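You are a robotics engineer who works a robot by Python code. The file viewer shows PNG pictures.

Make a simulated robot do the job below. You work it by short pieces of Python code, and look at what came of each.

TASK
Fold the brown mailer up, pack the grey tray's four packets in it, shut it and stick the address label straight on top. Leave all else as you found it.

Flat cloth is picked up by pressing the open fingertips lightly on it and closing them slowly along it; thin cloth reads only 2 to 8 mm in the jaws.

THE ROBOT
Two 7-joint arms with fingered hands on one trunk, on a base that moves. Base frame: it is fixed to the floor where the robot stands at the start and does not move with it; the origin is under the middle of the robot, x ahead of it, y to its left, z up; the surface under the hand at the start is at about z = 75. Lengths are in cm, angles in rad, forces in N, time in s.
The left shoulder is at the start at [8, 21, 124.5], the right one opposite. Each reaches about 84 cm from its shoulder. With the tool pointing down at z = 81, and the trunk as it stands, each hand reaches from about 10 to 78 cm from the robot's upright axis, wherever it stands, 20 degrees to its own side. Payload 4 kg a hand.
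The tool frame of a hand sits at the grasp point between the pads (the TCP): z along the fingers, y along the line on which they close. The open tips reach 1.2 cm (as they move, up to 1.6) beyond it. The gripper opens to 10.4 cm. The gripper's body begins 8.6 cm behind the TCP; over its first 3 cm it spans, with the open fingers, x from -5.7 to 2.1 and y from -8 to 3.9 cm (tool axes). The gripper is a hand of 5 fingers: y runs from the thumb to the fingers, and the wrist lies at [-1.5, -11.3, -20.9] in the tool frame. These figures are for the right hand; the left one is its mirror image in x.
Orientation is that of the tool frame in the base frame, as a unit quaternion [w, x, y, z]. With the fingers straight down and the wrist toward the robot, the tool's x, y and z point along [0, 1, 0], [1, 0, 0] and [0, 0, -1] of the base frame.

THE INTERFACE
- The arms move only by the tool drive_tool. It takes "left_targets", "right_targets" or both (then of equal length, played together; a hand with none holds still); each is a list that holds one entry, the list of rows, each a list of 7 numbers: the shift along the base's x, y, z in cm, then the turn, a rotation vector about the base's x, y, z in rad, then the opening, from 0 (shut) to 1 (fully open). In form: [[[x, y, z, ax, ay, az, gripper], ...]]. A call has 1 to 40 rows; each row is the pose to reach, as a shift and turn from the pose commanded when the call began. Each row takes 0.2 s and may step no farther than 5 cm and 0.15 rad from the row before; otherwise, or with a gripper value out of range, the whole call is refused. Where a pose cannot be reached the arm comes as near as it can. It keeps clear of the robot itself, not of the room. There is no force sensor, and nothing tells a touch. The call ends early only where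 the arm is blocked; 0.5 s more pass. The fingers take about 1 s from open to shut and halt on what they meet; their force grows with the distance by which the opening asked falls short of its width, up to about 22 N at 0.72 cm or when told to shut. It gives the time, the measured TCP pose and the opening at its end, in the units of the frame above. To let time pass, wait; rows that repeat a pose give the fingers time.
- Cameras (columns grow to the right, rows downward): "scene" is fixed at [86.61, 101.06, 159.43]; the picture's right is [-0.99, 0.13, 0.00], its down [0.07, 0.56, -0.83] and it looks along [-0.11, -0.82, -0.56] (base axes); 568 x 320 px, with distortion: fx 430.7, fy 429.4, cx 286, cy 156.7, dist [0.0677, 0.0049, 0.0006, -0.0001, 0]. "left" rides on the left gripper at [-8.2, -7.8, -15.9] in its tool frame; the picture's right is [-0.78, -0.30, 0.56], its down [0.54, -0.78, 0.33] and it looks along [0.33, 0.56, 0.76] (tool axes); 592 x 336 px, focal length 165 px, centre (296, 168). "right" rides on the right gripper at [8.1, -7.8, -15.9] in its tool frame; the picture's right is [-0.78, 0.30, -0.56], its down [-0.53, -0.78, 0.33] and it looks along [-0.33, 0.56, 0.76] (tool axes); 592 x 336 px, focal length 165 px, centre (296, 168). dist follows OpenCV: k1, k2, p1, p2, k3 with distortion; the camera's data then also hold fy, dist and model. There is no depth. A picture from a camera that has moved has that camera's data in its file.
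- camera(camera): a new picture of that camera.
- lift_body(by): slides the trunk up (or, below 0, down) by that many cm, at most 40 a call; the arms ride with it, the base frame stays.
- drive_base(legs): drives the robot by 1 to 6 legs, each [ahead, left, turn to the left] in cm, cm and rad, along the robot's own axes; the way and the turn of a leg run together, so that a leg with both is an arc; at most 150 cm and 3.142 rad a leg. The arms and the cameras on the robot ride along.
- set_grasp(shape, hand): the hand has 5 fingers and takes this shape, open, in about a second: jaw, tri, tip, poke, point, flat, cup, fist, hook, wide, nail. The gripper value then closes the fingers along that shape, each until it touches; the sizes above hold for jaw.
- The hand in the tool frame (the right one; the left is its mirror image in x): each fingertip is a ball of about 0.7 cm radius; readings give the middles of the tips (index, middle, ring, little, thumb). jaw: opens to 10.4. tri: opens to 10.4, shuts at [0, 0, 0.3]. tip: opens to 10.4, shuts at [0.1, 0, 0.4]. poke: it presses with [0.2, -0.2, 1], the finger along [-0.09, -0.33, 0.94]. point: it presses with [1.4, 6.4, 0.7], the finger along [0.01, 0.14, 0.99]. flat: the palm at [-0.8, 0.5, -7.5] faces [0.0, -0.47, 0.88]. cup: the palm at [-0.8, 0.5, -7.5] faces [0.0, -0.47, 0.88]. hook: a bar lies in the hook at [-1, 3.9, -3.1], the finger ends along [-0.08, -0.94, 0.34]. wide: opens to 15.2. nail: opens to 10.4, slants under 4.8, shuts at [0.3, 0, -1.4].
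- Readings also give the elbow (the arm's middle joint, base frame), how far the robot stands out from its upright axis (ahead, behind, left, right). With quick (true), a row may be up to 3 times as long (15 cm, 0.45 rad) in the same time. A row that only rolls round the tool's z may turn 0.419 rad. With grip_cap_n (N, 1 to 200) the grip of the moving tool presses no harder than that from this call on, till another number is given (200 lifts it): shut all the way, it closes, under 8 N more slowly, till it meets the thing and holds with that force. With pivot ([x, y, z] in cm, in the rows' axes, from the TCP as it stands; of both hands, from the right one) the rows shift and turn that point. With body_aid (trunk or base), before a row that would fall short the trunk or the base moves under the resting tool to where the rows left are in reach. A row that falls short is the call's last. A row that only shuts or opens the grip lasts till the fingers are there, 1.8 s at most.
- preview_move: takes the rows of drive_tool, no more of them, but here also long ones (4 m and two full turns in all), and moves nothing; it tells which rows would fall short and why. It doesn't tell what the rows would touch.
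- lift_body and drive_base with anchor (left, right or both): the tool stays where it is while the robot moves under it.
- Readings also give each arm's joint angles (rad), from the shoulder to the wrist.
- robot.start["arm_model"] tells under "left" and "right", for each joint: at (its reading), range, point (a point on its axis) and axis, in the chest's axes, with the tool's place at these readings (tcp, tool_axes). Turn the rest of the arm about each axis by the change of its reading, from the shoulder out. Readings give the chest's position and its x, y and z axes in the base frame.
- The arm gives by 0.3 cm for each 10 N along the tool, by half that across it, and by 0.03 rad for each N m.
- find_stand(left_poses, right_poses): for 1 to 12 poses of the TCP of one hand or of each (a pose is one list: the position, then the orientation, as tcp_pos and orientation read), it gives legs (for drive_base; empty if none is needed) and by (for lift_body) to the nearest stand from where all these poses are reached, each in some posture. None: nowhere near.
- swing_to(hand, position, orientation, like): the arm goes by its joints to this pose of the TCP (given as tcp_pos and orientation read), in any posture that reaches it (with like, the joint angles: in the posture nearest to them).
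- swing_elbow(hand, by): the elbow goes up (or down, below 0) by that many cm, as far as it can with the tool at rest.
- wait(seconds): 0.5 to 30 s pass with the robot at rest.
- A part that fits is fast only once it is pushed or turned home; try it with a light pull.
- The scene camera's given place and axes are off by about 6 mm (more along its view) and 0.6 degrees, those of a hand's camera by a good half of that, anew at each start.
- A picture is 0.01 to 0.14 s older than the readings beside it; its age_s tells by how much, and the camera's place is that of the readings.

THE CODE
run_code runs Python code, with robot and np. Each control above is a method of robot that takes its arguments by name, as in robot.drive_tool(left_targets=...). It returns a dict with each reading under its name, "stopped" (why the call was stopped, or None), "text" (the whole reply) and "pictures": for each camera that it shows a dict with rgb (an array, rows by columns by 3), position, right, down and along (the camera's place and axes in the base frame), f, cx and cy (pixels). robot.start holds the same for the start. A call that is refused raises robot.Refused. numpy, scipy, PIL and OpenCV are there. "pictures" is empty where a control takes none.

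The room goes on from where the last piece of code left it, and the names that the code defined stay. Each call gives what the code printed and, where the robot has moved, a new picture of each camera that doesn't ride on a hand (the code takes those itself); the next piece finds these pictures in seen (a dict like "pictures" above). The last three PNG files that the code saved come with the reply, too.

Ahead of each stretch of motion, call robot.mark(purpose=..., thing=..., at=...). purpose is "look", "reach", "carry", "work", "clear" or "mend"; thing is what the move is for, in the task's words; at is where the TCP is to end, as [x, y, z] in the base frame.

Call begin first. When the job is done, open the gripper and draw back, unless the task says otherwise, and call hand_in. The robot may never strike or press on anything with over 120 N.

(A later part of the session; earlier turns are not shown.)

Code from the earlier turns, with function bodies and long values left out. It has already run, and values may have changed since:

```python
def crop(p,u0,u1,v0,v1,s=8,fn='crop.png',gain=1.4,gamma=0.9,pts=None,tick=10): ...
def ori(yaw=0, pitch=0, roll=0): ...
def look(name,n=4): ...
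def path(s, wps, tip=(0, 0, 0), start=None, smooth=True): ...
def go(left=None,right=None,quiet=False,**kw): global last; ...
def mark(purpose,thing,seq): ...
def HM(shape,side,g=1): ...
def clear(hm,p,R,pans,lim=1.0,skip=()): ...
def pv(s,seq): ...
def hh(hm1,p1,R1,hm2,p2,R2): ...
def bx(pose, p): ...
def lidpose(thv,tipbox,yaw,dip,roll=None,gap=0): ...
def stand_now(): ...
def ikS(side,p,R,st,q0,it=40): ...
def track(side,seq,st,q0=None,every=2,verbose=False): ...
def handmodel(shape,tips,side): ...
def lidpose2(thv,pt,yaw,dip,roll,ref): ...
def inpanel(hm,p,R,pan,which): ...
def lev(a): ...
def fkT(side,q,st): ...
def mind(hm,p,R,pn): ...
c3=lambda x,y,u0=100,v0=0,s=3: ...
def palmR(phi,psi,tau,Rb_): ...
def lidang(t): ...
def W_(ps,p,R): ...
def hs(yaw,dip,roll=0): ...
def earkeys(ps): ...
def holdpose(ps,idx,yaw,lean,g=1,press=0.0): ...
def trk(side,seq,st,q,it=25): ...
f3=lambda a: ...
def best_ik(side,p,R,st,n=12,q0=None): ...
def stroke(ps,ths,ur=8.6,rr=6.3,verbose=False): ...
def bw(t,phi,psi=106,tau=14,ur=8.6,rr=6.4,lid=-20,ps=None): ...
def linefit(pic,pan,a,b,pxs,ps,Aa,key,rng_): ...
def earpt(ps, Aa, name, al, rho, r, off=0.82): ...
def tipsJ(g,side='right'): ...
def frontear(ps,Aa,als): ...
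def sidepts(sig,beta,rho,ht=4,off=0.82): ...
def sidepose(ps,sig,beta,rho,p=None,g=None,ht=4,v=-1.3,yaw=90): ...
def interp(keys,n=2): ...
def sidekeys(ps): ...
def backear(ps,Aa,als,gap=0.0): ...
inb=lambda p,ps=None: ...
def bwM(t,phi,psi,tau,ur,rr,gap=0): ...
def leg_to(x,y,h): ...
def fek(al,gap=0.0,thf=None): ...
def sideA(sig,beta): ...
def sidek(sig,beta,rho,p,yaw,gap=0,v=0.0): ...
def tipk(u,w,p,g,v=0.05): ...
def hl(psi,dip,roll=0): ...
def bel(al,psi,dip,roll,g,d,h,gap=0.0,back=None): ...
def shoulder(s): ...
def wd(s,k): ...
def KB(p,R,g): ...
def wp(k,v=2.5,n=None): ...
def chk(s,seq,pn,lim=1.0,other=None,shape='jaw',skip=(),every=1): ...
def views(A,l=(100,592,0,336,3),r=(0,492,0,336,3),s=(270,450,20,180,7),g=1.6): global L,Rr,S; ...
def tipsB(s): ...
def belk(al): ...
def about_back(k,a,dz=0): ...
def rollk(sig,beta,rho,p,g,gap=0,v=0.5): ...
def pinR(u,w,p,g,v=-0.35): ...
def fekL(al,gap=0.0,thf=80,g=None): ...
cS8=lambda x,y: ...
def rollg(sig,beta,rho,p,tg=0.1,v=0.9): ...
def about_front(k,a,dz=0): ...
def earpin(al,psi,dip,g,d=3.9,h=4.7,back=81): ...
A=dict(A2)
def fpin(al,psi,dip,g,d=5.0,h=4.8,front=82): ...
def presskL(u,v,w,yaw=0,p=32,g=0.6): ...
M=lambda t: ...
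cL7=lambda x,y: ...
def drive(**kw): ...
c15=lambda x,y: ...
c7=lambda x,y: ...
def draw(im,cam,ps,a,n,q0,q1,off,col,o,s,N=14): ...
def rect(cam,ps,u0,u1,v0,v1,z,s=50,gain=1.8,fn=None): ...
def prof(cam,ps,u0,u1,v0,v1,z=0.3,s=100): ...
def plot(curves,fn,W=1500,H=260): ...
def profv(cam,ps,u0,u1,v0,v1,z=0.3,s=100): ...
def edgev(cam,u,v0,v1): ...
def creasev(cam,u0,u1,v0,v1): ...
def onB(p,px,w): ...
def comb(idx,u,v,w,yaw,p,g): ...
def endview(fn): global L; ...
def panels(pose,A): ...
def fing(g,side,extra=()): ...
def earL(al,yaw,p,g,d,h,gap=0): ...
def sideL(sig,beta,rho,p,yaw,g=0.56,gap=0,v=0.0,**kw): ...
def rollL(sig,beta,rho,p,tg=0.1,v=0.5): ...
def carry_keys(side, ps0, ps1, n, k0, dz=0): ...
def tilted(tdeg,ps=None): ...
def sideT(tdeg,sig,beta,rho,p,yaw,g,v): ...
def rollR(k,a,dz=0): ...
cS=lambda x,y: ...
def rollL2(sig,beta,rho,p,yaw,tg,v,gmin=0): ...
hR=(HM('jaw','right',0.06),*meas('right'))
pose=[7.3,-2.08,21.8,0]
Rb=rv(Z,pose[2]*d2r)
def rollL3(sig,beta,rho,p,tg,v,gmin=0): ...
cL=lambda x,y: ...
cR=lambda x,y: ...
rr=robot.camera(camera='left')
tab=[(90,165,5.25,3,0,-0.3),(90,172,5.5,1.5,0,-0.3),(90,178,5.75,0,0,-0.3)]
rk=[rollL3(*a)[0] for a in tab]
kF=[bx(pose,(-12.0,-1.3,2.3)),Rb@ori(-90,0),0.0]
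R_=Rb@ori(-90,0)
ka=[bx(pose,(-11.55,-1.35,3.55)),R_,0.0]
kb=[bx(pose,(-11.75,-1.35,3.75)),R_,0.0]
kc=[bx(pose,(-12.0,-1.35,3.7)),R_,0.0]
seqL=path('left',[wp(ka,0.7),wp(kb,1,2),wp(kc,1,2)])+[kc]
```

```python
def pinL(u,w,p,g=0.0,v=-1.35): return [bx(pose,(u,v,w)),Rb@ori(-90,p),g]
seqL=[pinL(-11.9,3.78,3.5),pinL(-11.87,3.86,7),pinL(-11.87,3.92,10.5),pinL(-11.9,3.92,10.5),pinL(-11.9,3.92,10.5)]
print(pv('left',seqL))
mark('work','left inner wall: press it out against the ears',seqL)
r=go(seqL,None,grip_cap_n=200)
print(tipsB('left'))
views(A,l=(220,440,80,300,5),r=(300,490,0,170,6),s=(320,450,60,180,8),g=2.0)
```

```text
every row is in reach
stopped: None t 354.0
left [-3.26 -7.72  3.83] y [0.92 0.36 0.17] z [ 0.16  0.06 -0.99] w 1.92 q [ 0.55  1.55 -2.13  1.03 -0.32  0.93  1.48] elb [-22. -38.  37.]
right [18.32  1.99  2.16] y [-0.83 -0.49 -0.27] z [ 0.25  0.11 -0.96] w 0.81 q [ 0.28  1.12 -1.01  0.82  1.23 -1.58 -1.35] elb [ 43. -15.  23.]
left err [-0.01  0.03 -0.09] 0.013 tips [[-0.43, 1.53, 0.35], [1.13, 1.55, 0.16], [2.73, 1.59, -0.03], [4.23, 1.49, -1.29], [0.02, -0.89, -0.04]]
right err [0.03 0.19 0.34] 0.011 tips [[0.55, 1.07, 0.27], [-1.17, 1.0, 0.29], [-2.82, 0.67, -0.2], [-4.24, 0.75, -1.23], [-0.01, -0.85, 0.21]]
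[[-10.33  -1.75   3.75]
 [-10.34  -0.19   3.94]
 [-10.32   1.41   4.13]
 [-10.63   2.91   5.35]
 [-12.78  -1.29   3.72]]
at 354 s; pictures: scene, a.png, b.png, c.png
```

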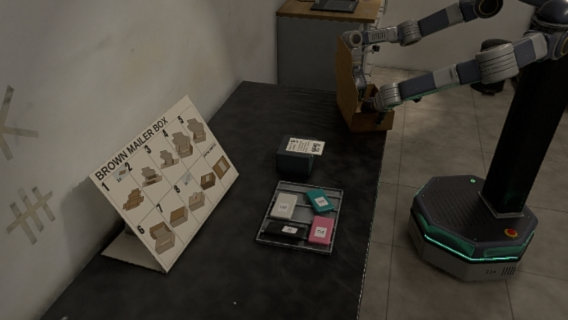

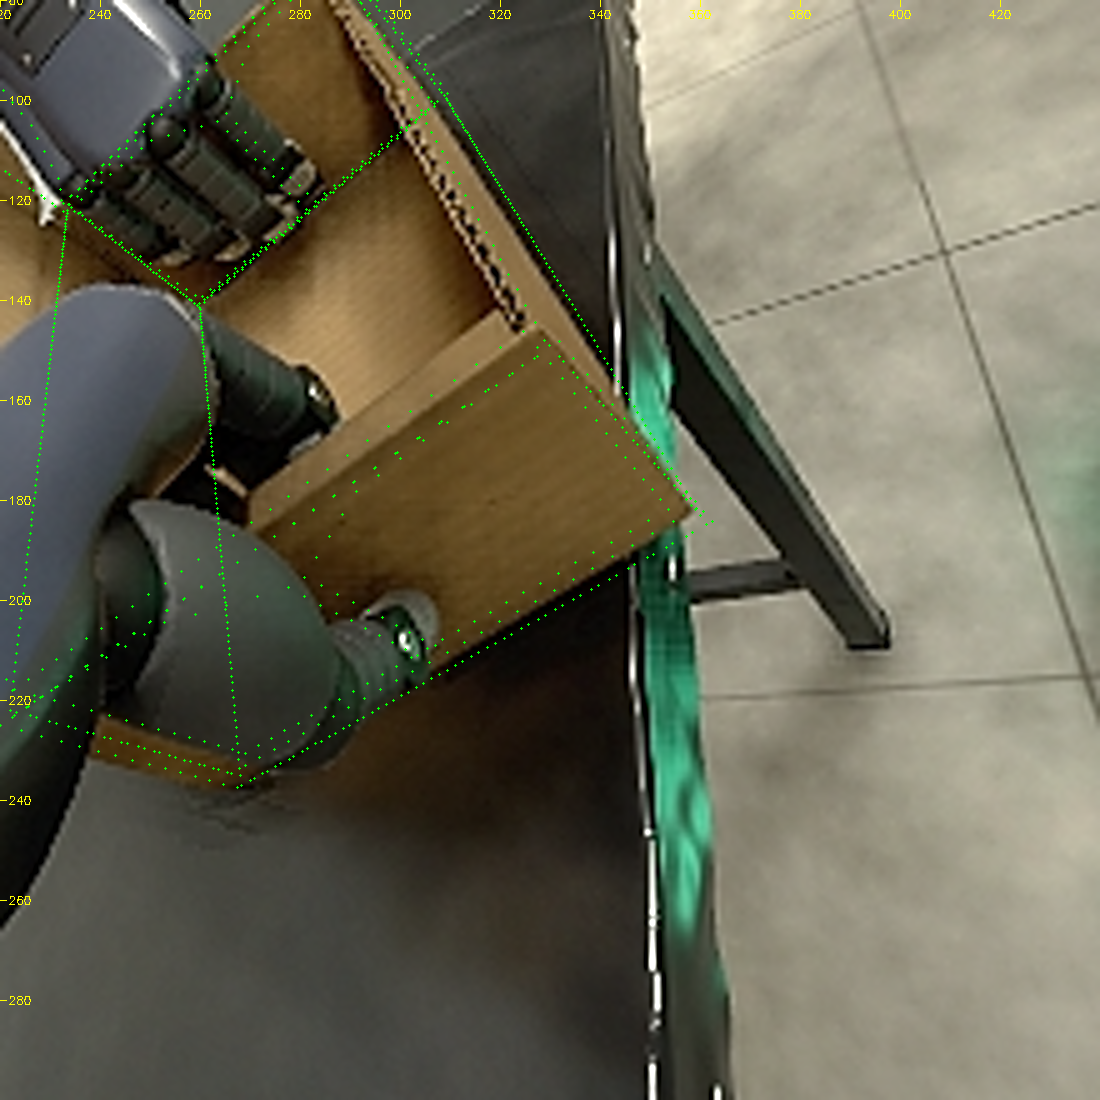

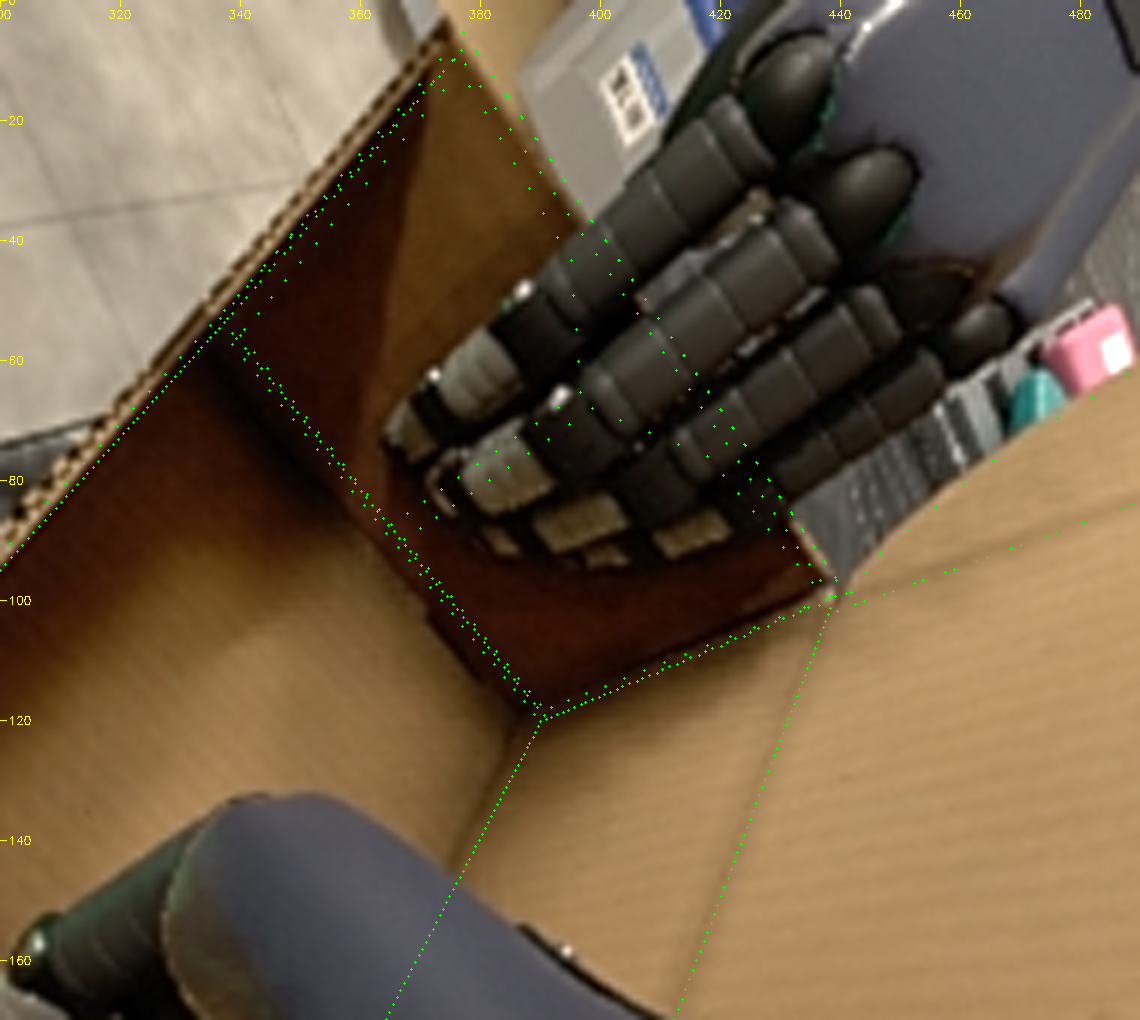

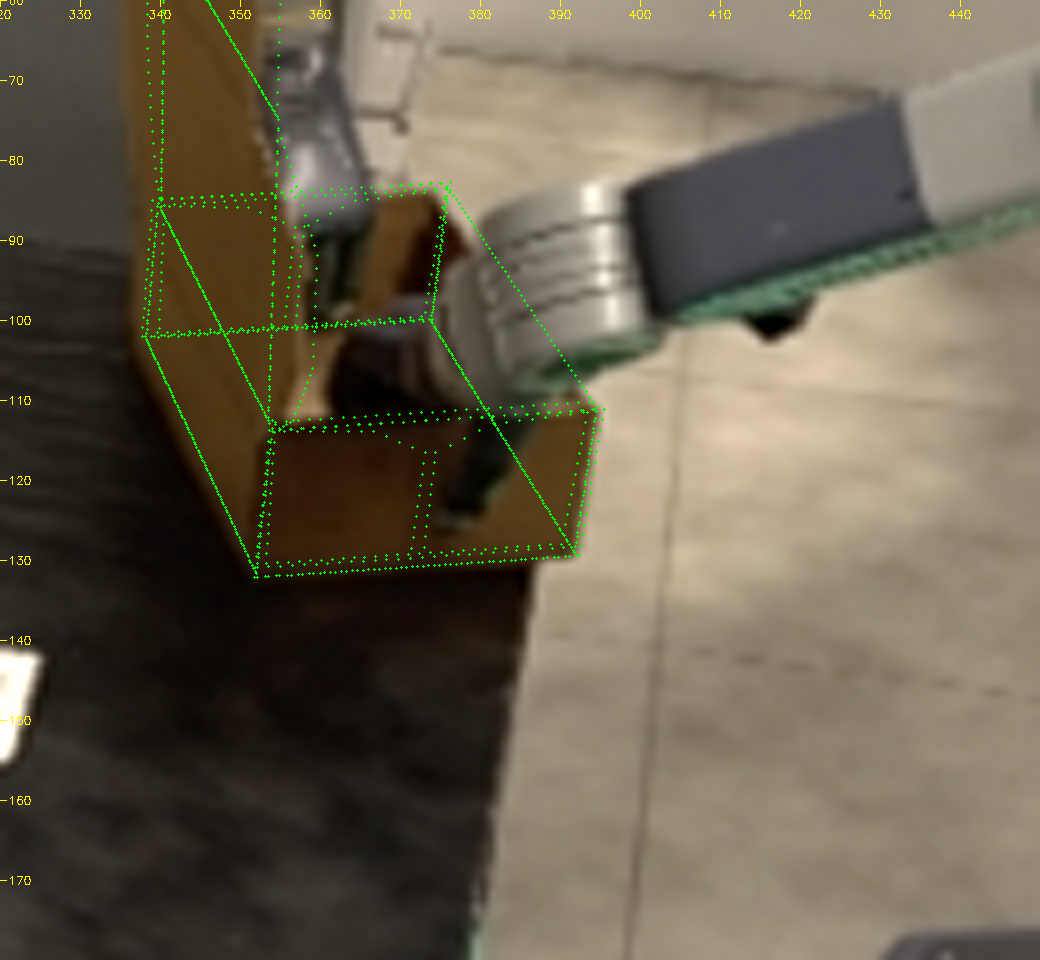

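```python
L=look('left',8);Rr=look('right',8)
crop(Rr,320,410,40,130,11,'b.png',4.0);crop(L,300,345,125,170,20,'a.png',2.0);crop(Rr,355,405,0,50,18,'c.png',2.4)
```

```text
at 354 s; pictures: b.png, a.png, c.png
```

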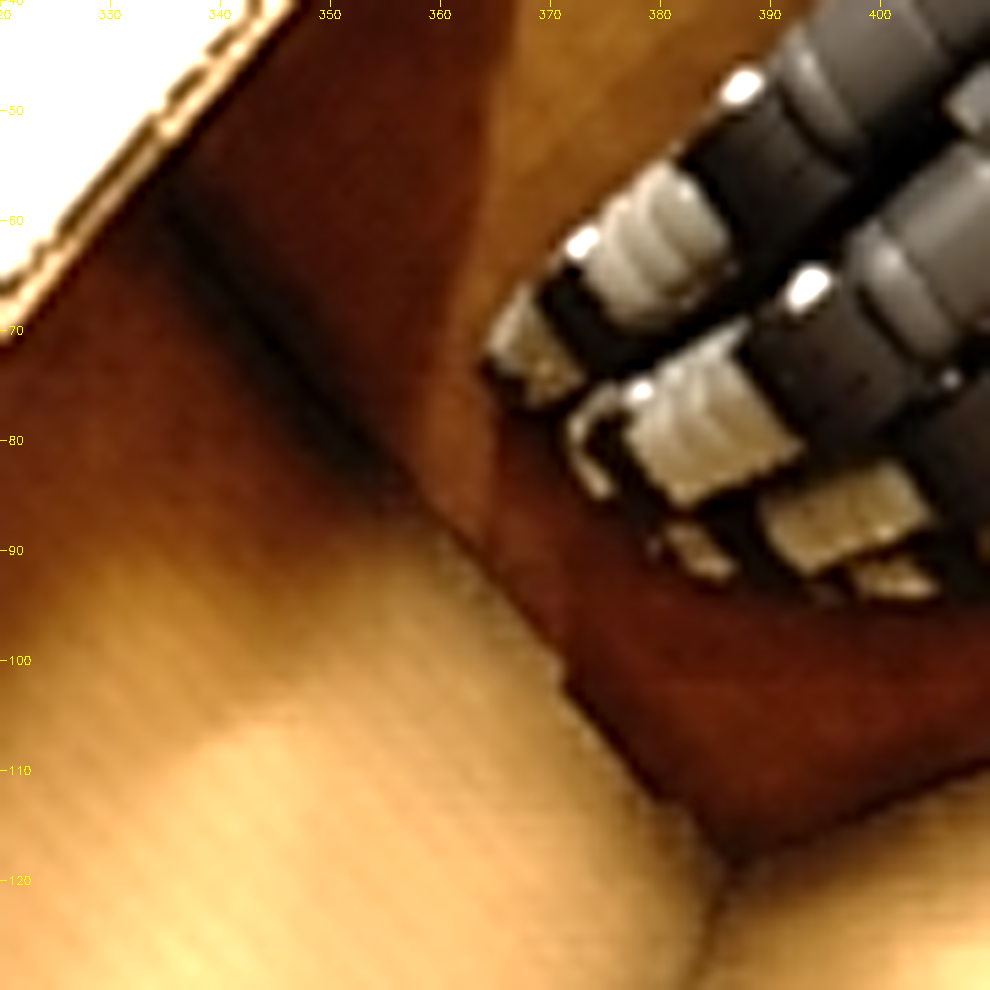

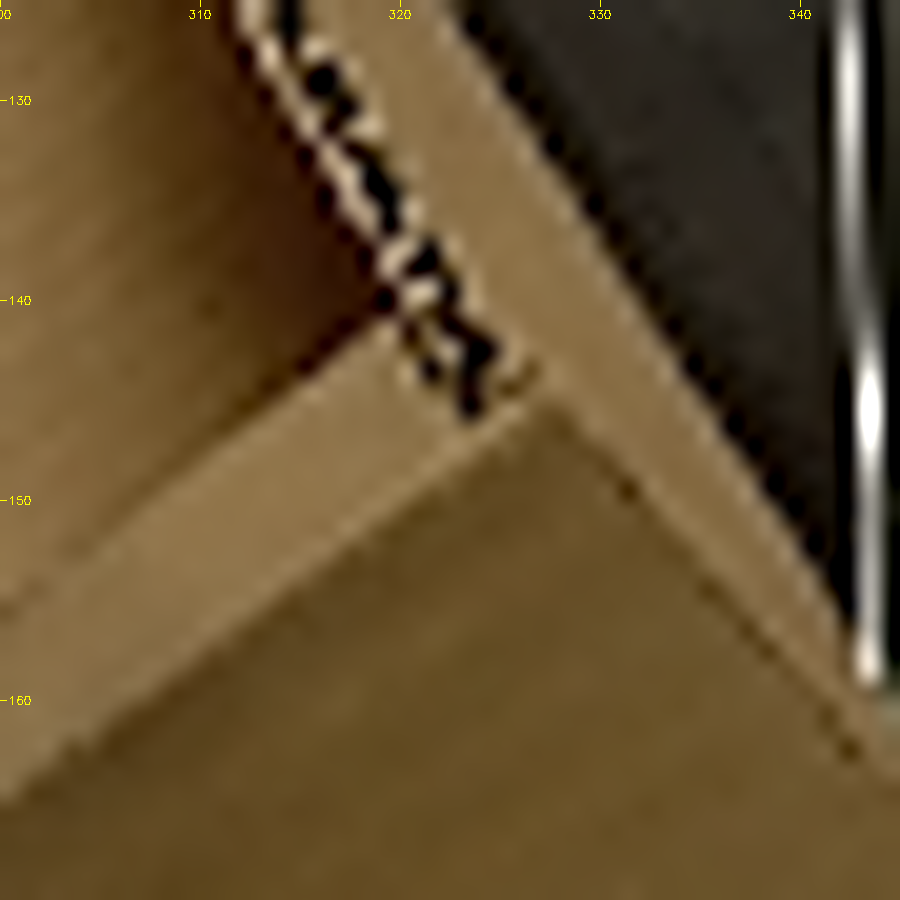

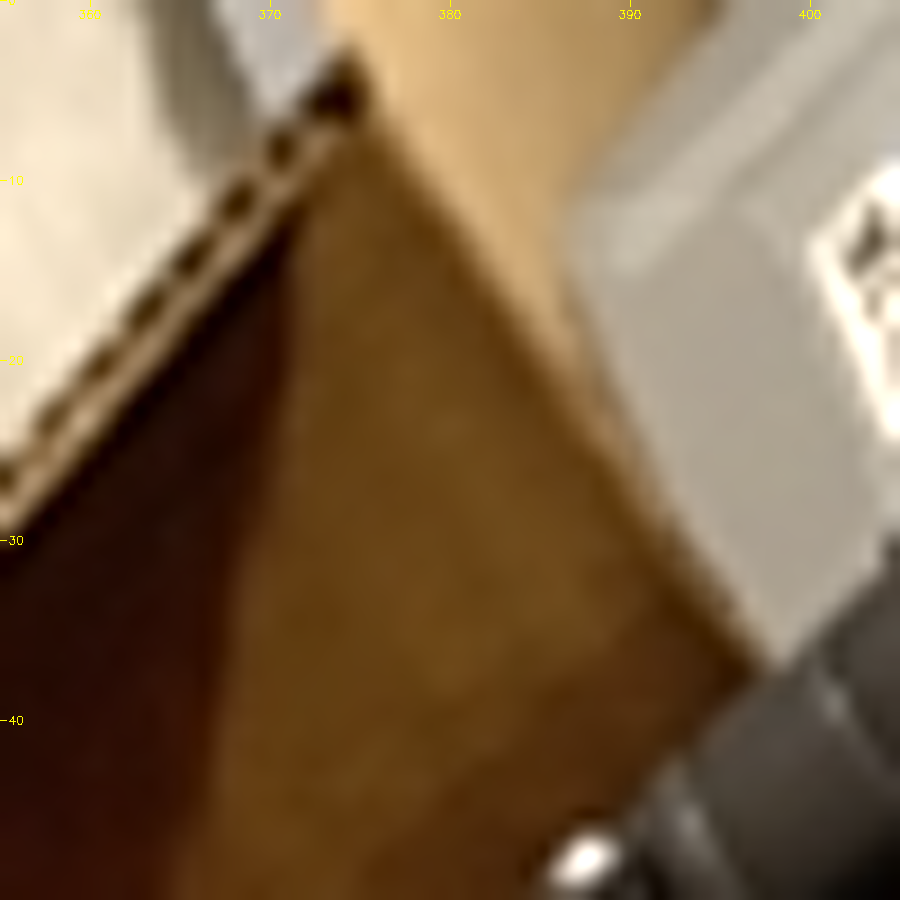

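```python
seqL=[pinL(-12.0,3.92,13),pinL(-12.1,3.93,16),pinL(-12.15,3.93,16),pinL(-12.15,3.93,16)]
mark('work','left inner wall: press it out against the ears',seqL)
r=go(seqL,None)
print(tipsB('left'))
L=look('left',8);Rr=look('right',8)
crop(Rr,320,410,40,130,11,'b.png',4.0);crop(L,300,345,120,165,20,'a.png',2.0);crop(Rr,355,405,0,50,18,'c.png',2.4)
```

```text
stopped: None t 355.3
left [-3.36 -7.77  3.77] y [0.9  0.35 0.27] z [ 0.25  0.09 -0.96] w 1.24 q [ 0.59  1.48 -2.08  1.   -0.28  0.98  1.4 ] elb [-22. -39.  35.]
right [18.45  2.17  2.23] y [-0.83 -0.49 -0.28] z [ 0.26  0.11 -0.96] w 0.81 q [ 0.29  1.12 -1.01  0.82  1.23 -1.58 -1.35] elb [ 43. -15.  23.]
left err [ 0.12  0.07 -0.16] 0.013 tips [[-0.5, 1.19, 0.28], [1.0, 1.32, 0.31], [2.76, 1.32, -0.05], [4.27, 1.55, -1.23], [-0.01, -0.61, 0.14]]
right err [0.16 0.36 0.41] 0.01 tips [[0.55, 1.07, 0.27], [-1.17, 1.0, 0.29], [-2.82, 0.67, -0.2], [-4.24, 0.75, -1.23], [-0.01, -0.85, 0.21]]
[[-10.79  -1.83   3.82]
 [-10.65  -0.33   3.82]
 [-10.73   1.43   4.16]
 [-10.82   2.94   5.35]
 [-12.56  -1.33   3.47]]
at 355 s; pictures: scene, b.png, a.png, c.png
```

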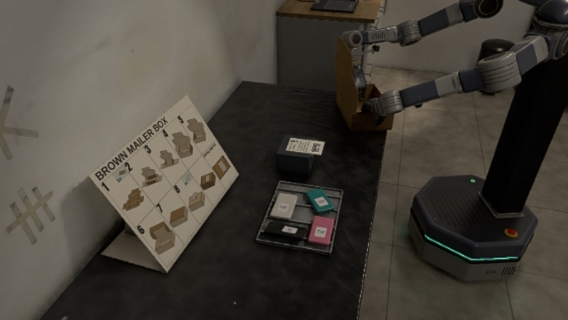

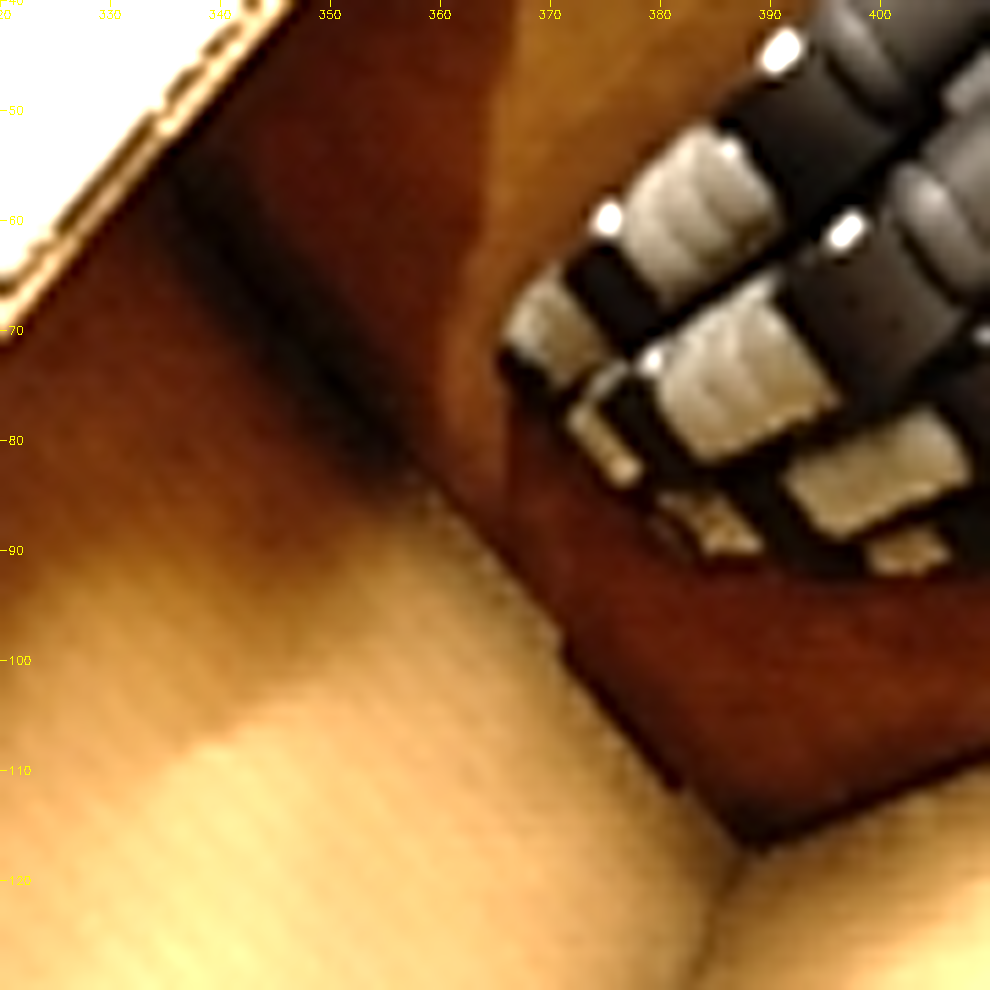

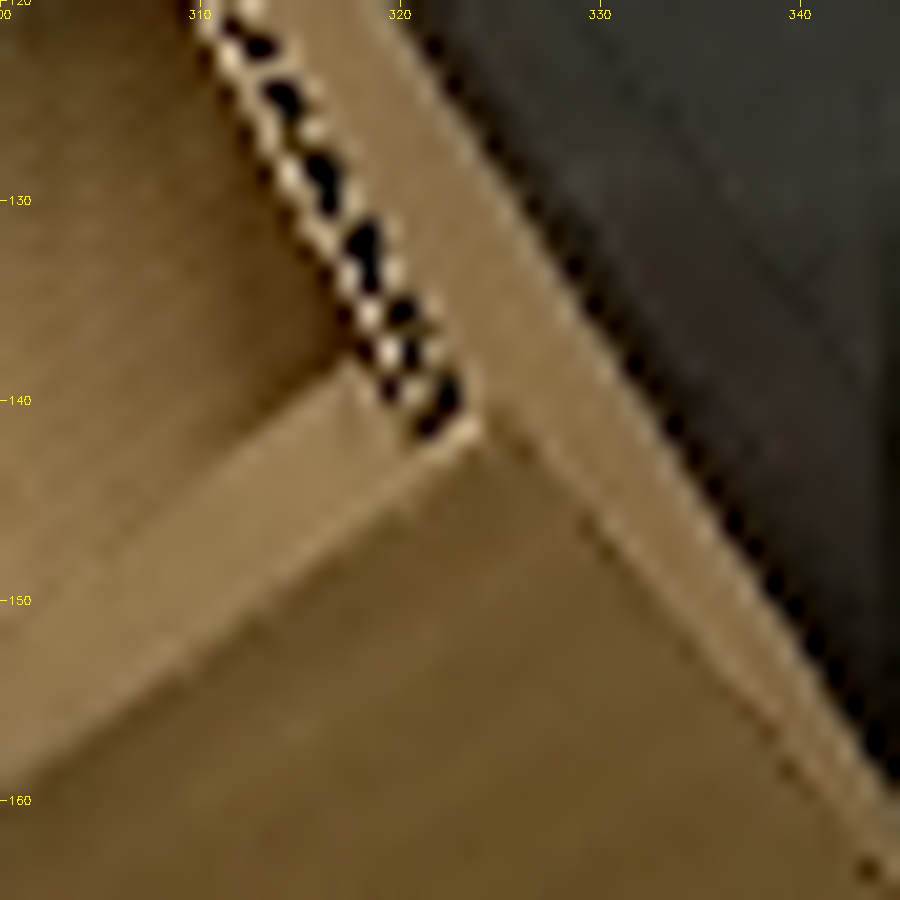

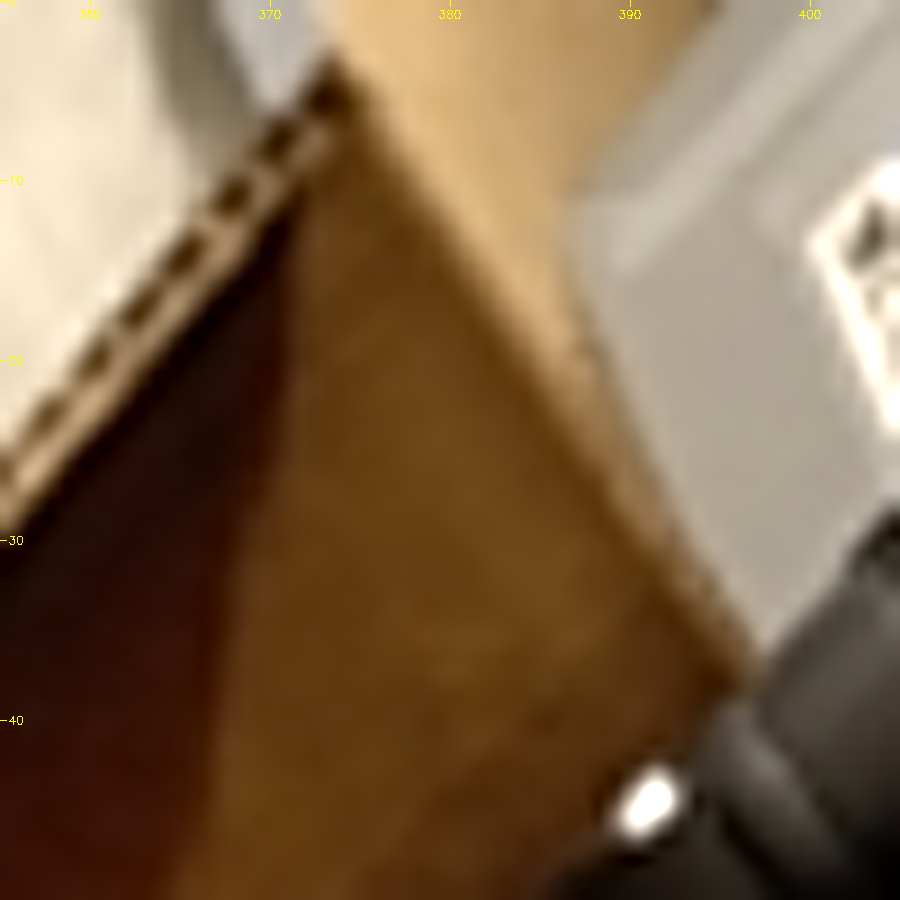

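```python
seqL=[pinL(-12.1,3.8,11.5),pinL(-12.07,3.68,6.5),pinL(-12.04,3.58,1.5),pinL(-12.0,3.5,-3),pinL(-12.0,3.5,-3)]
print(pv('left',seqL))
mark('work','left inner wall: draw its tabs down into the slots',seqL)
r=go(seqL,None)
print(tipsB('left'))
L=look('left',8);Rr=look('right',8)
crop(Rr,320,410,40,130,11,'b.png',4.0);crop(L,305,350,130,175,20,'a.png',2.0);crop(Rr,355,405,0,50,18,'c.png',2.4)
```

```text
every row is in reach
stopped: None t 356.6
left [-3.27 -7.58  3.68] y [ 0.93  0.37 -0.05] z [-0.05 -0.02 -1.  ] w 1.19 q [ 0.42  1.68 -2.26  1.08 -0.4   0.85  1.68] elb [-19. -35.  41.]
right [18.43  2.13  2.23] y [-0.83 -0.49 -0.28] z [ 0.26  0.11 -0.96] w 0.8 q [ 0.28  1.12 -1.01  0.82  1.23 -1.58 -1.36] elb [ 43. -15.  23.]
left err [0.07 0.21 0.18] 0.003 tips [[-0.5, 1.19, 0.28], [1.0, 1.22, 0.22], [2.7, 1.17, -0.1], [4.16, 1.33, -1.26], [-0.11, -0.8, 0.09]]
right err [0.14 0.32 0.41] 0.01 tips [[0.48, 1.07, 0.32], [-1.18, 0.97, 0.22], [-2.82, 0.67, -0.2], [-4.24, 0.75, -1.23], [-0.01, -0.85, 0.21]]
[[-10.69  -1.68   3.34]
 [-10.66  -0.18   3.4 ]
 [-10.69   1.52   3.72]
 [-10.48   2.98   4.87]
 [-12.66  -1.3    3.63]]
at 357 s; pictures: scene, b.png, a.png, c.png
```

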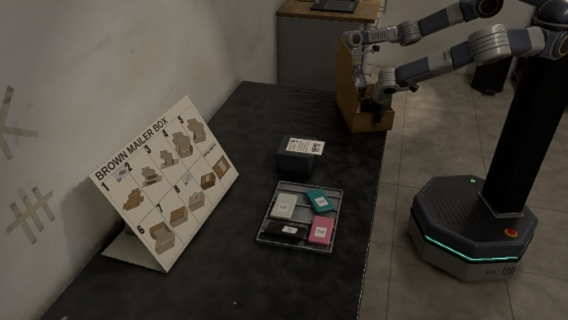

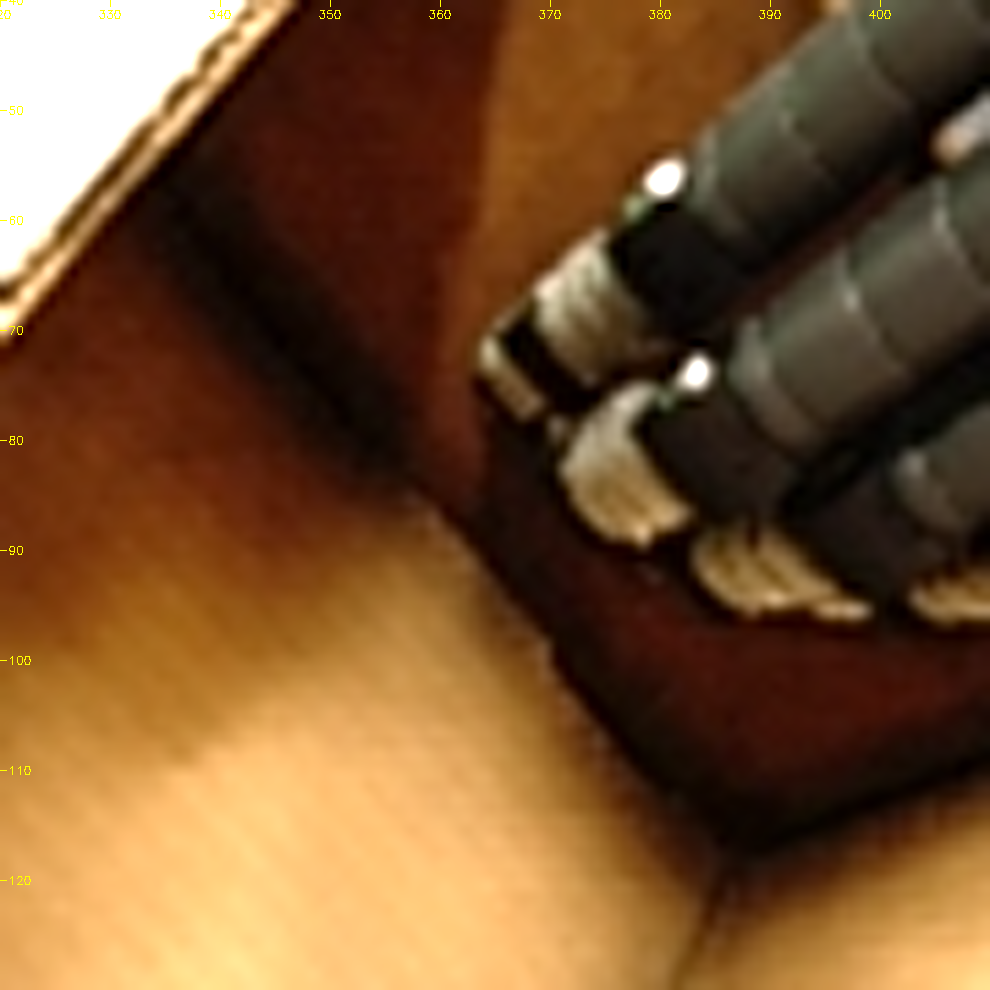

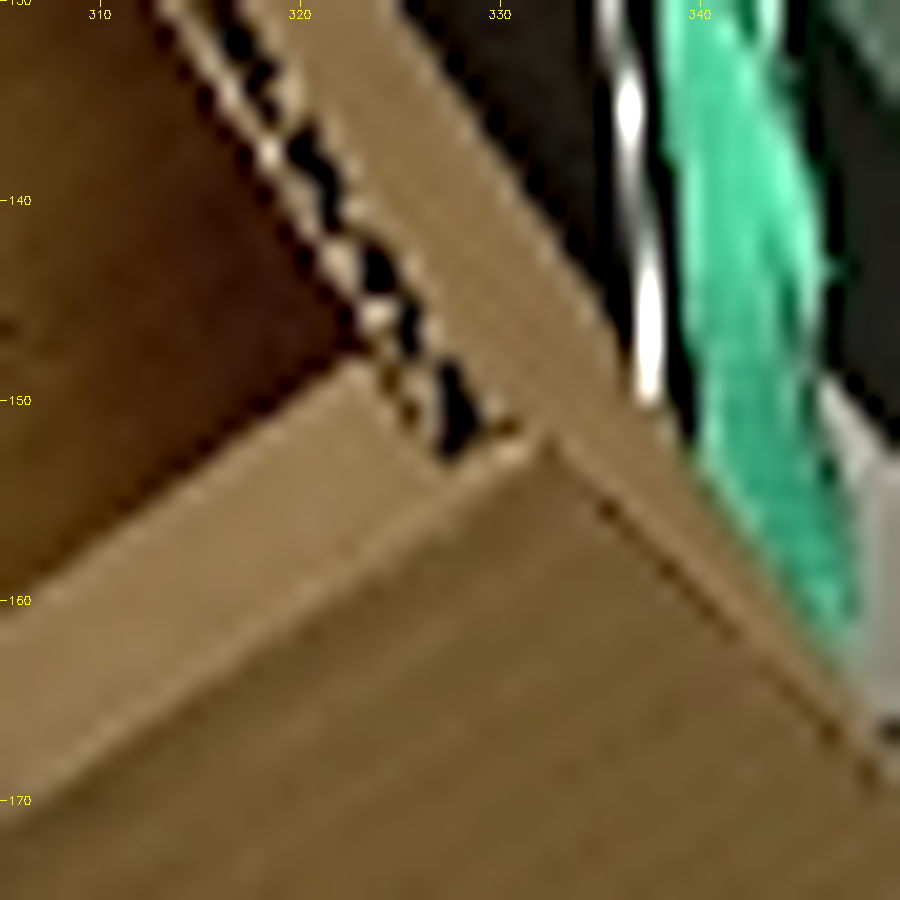

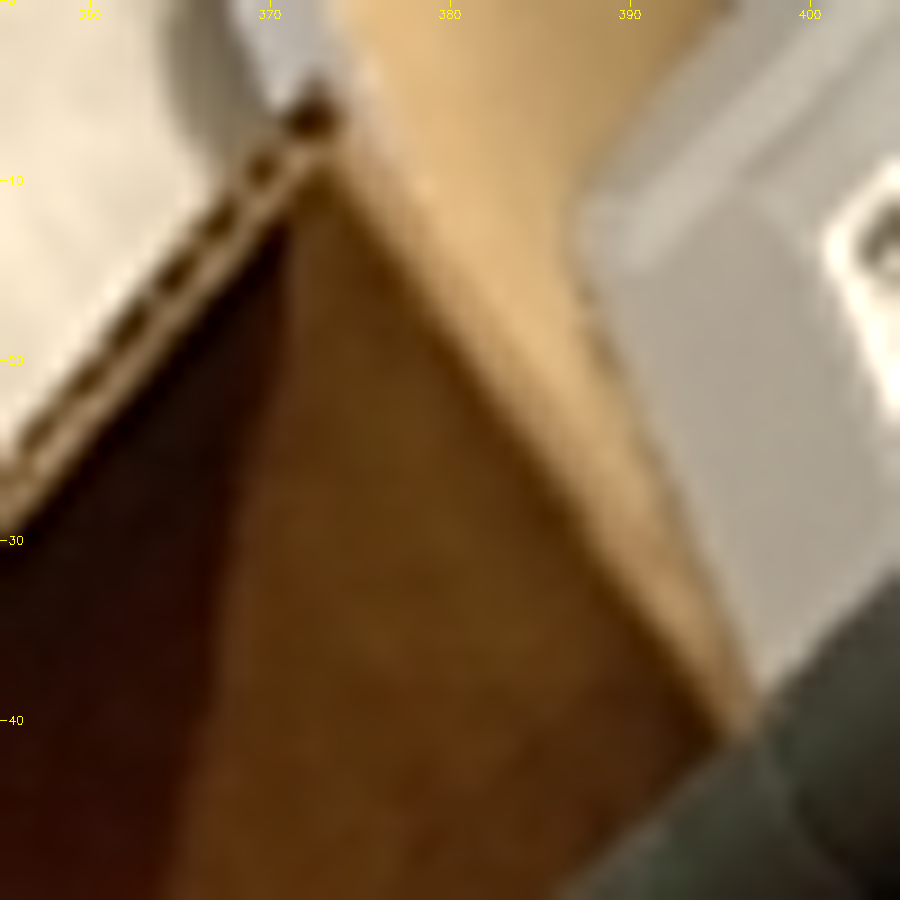

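```python
seqL=[pinL(-11.98,3.3,-6.5),pinL(-11.95,3.05,-10),pinL(-11.95,2.9,-10),pinL(-11.95,2.9,-10)]
print(pv('left',seqL),clear(HM('jaw','left',0.06),*pinL(-11.95,3.5,-10)[:2],panels(pose,A),1.0),hh(HM('jaw','left',0.06),*seqL[-1][:2],*hR))
mark('work','left inner wall: draw its tabs down into the slots',seqL)
r=go(seqL,None)
print(tipsB('left'))
L=look('left',8);Rr=look('right',8)
crop(Rr,320,410,40,130,11,'b.png',5.0);crop(L,305,350,130,175,20,'a.png',2.0);crop(Rr,355,405,0,50,18,'c.png',2.4)
```

```text
every row is in reach ['eFL-middle -0.0', 'eBL-middle 0.1', 'sL-thumb 0.1', 'tL-thumb 0.1', 'iL-middle -0.4'] middle/middle 11.5
stopped: None t 357.5
left [-3.2  -7.54  3.52] y [ 0.91  0.37 -0.17] z [-0.16 -0.06 -0.99] w 1.2 q [ 0.36  1.69 -2.27  1.07 -0.53  0.85  1.82] elb [-17. -34.  42.]
right [18.45  1.96  2.22] y [-0.83 -0.49 -0.28] z [ 0.26  0.11 -0.96] w 0.79 q [ 0.28  1.12 -1.01  0.8   1.23 -1.57 -1.36] elb [ 43. -15.  23.]
left err [0.09 0.23 0.62] 0.008 tips [[-0.51, 1.07, 0.18], [1.01, 1.13, 0.24], [2.71, 1.18, -0.07], [4.16, 1.33, -1.26], [-0.05, -0.69, 0.16]]
right err [0.16 0.15 0.4 ] 0.01 tips [[0.48, 1.07, 0.32], [-1.18, 0.97, 0.22], [-2.82, 0.67, -0.2], [-4.24, 0.75, -1.23], [-0.01, -0.85, 0.21]]
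[[-10.75  -1.68   3.16]
 [-10.71  -0.16   3.1 ]
 [-10.62   1.54   3.39]
 [-10.28   2.99   4.54]
 [-12.49  -1.23   3.48]]
at 358 s; pictures: scene, b.png, a.png, c.png
```

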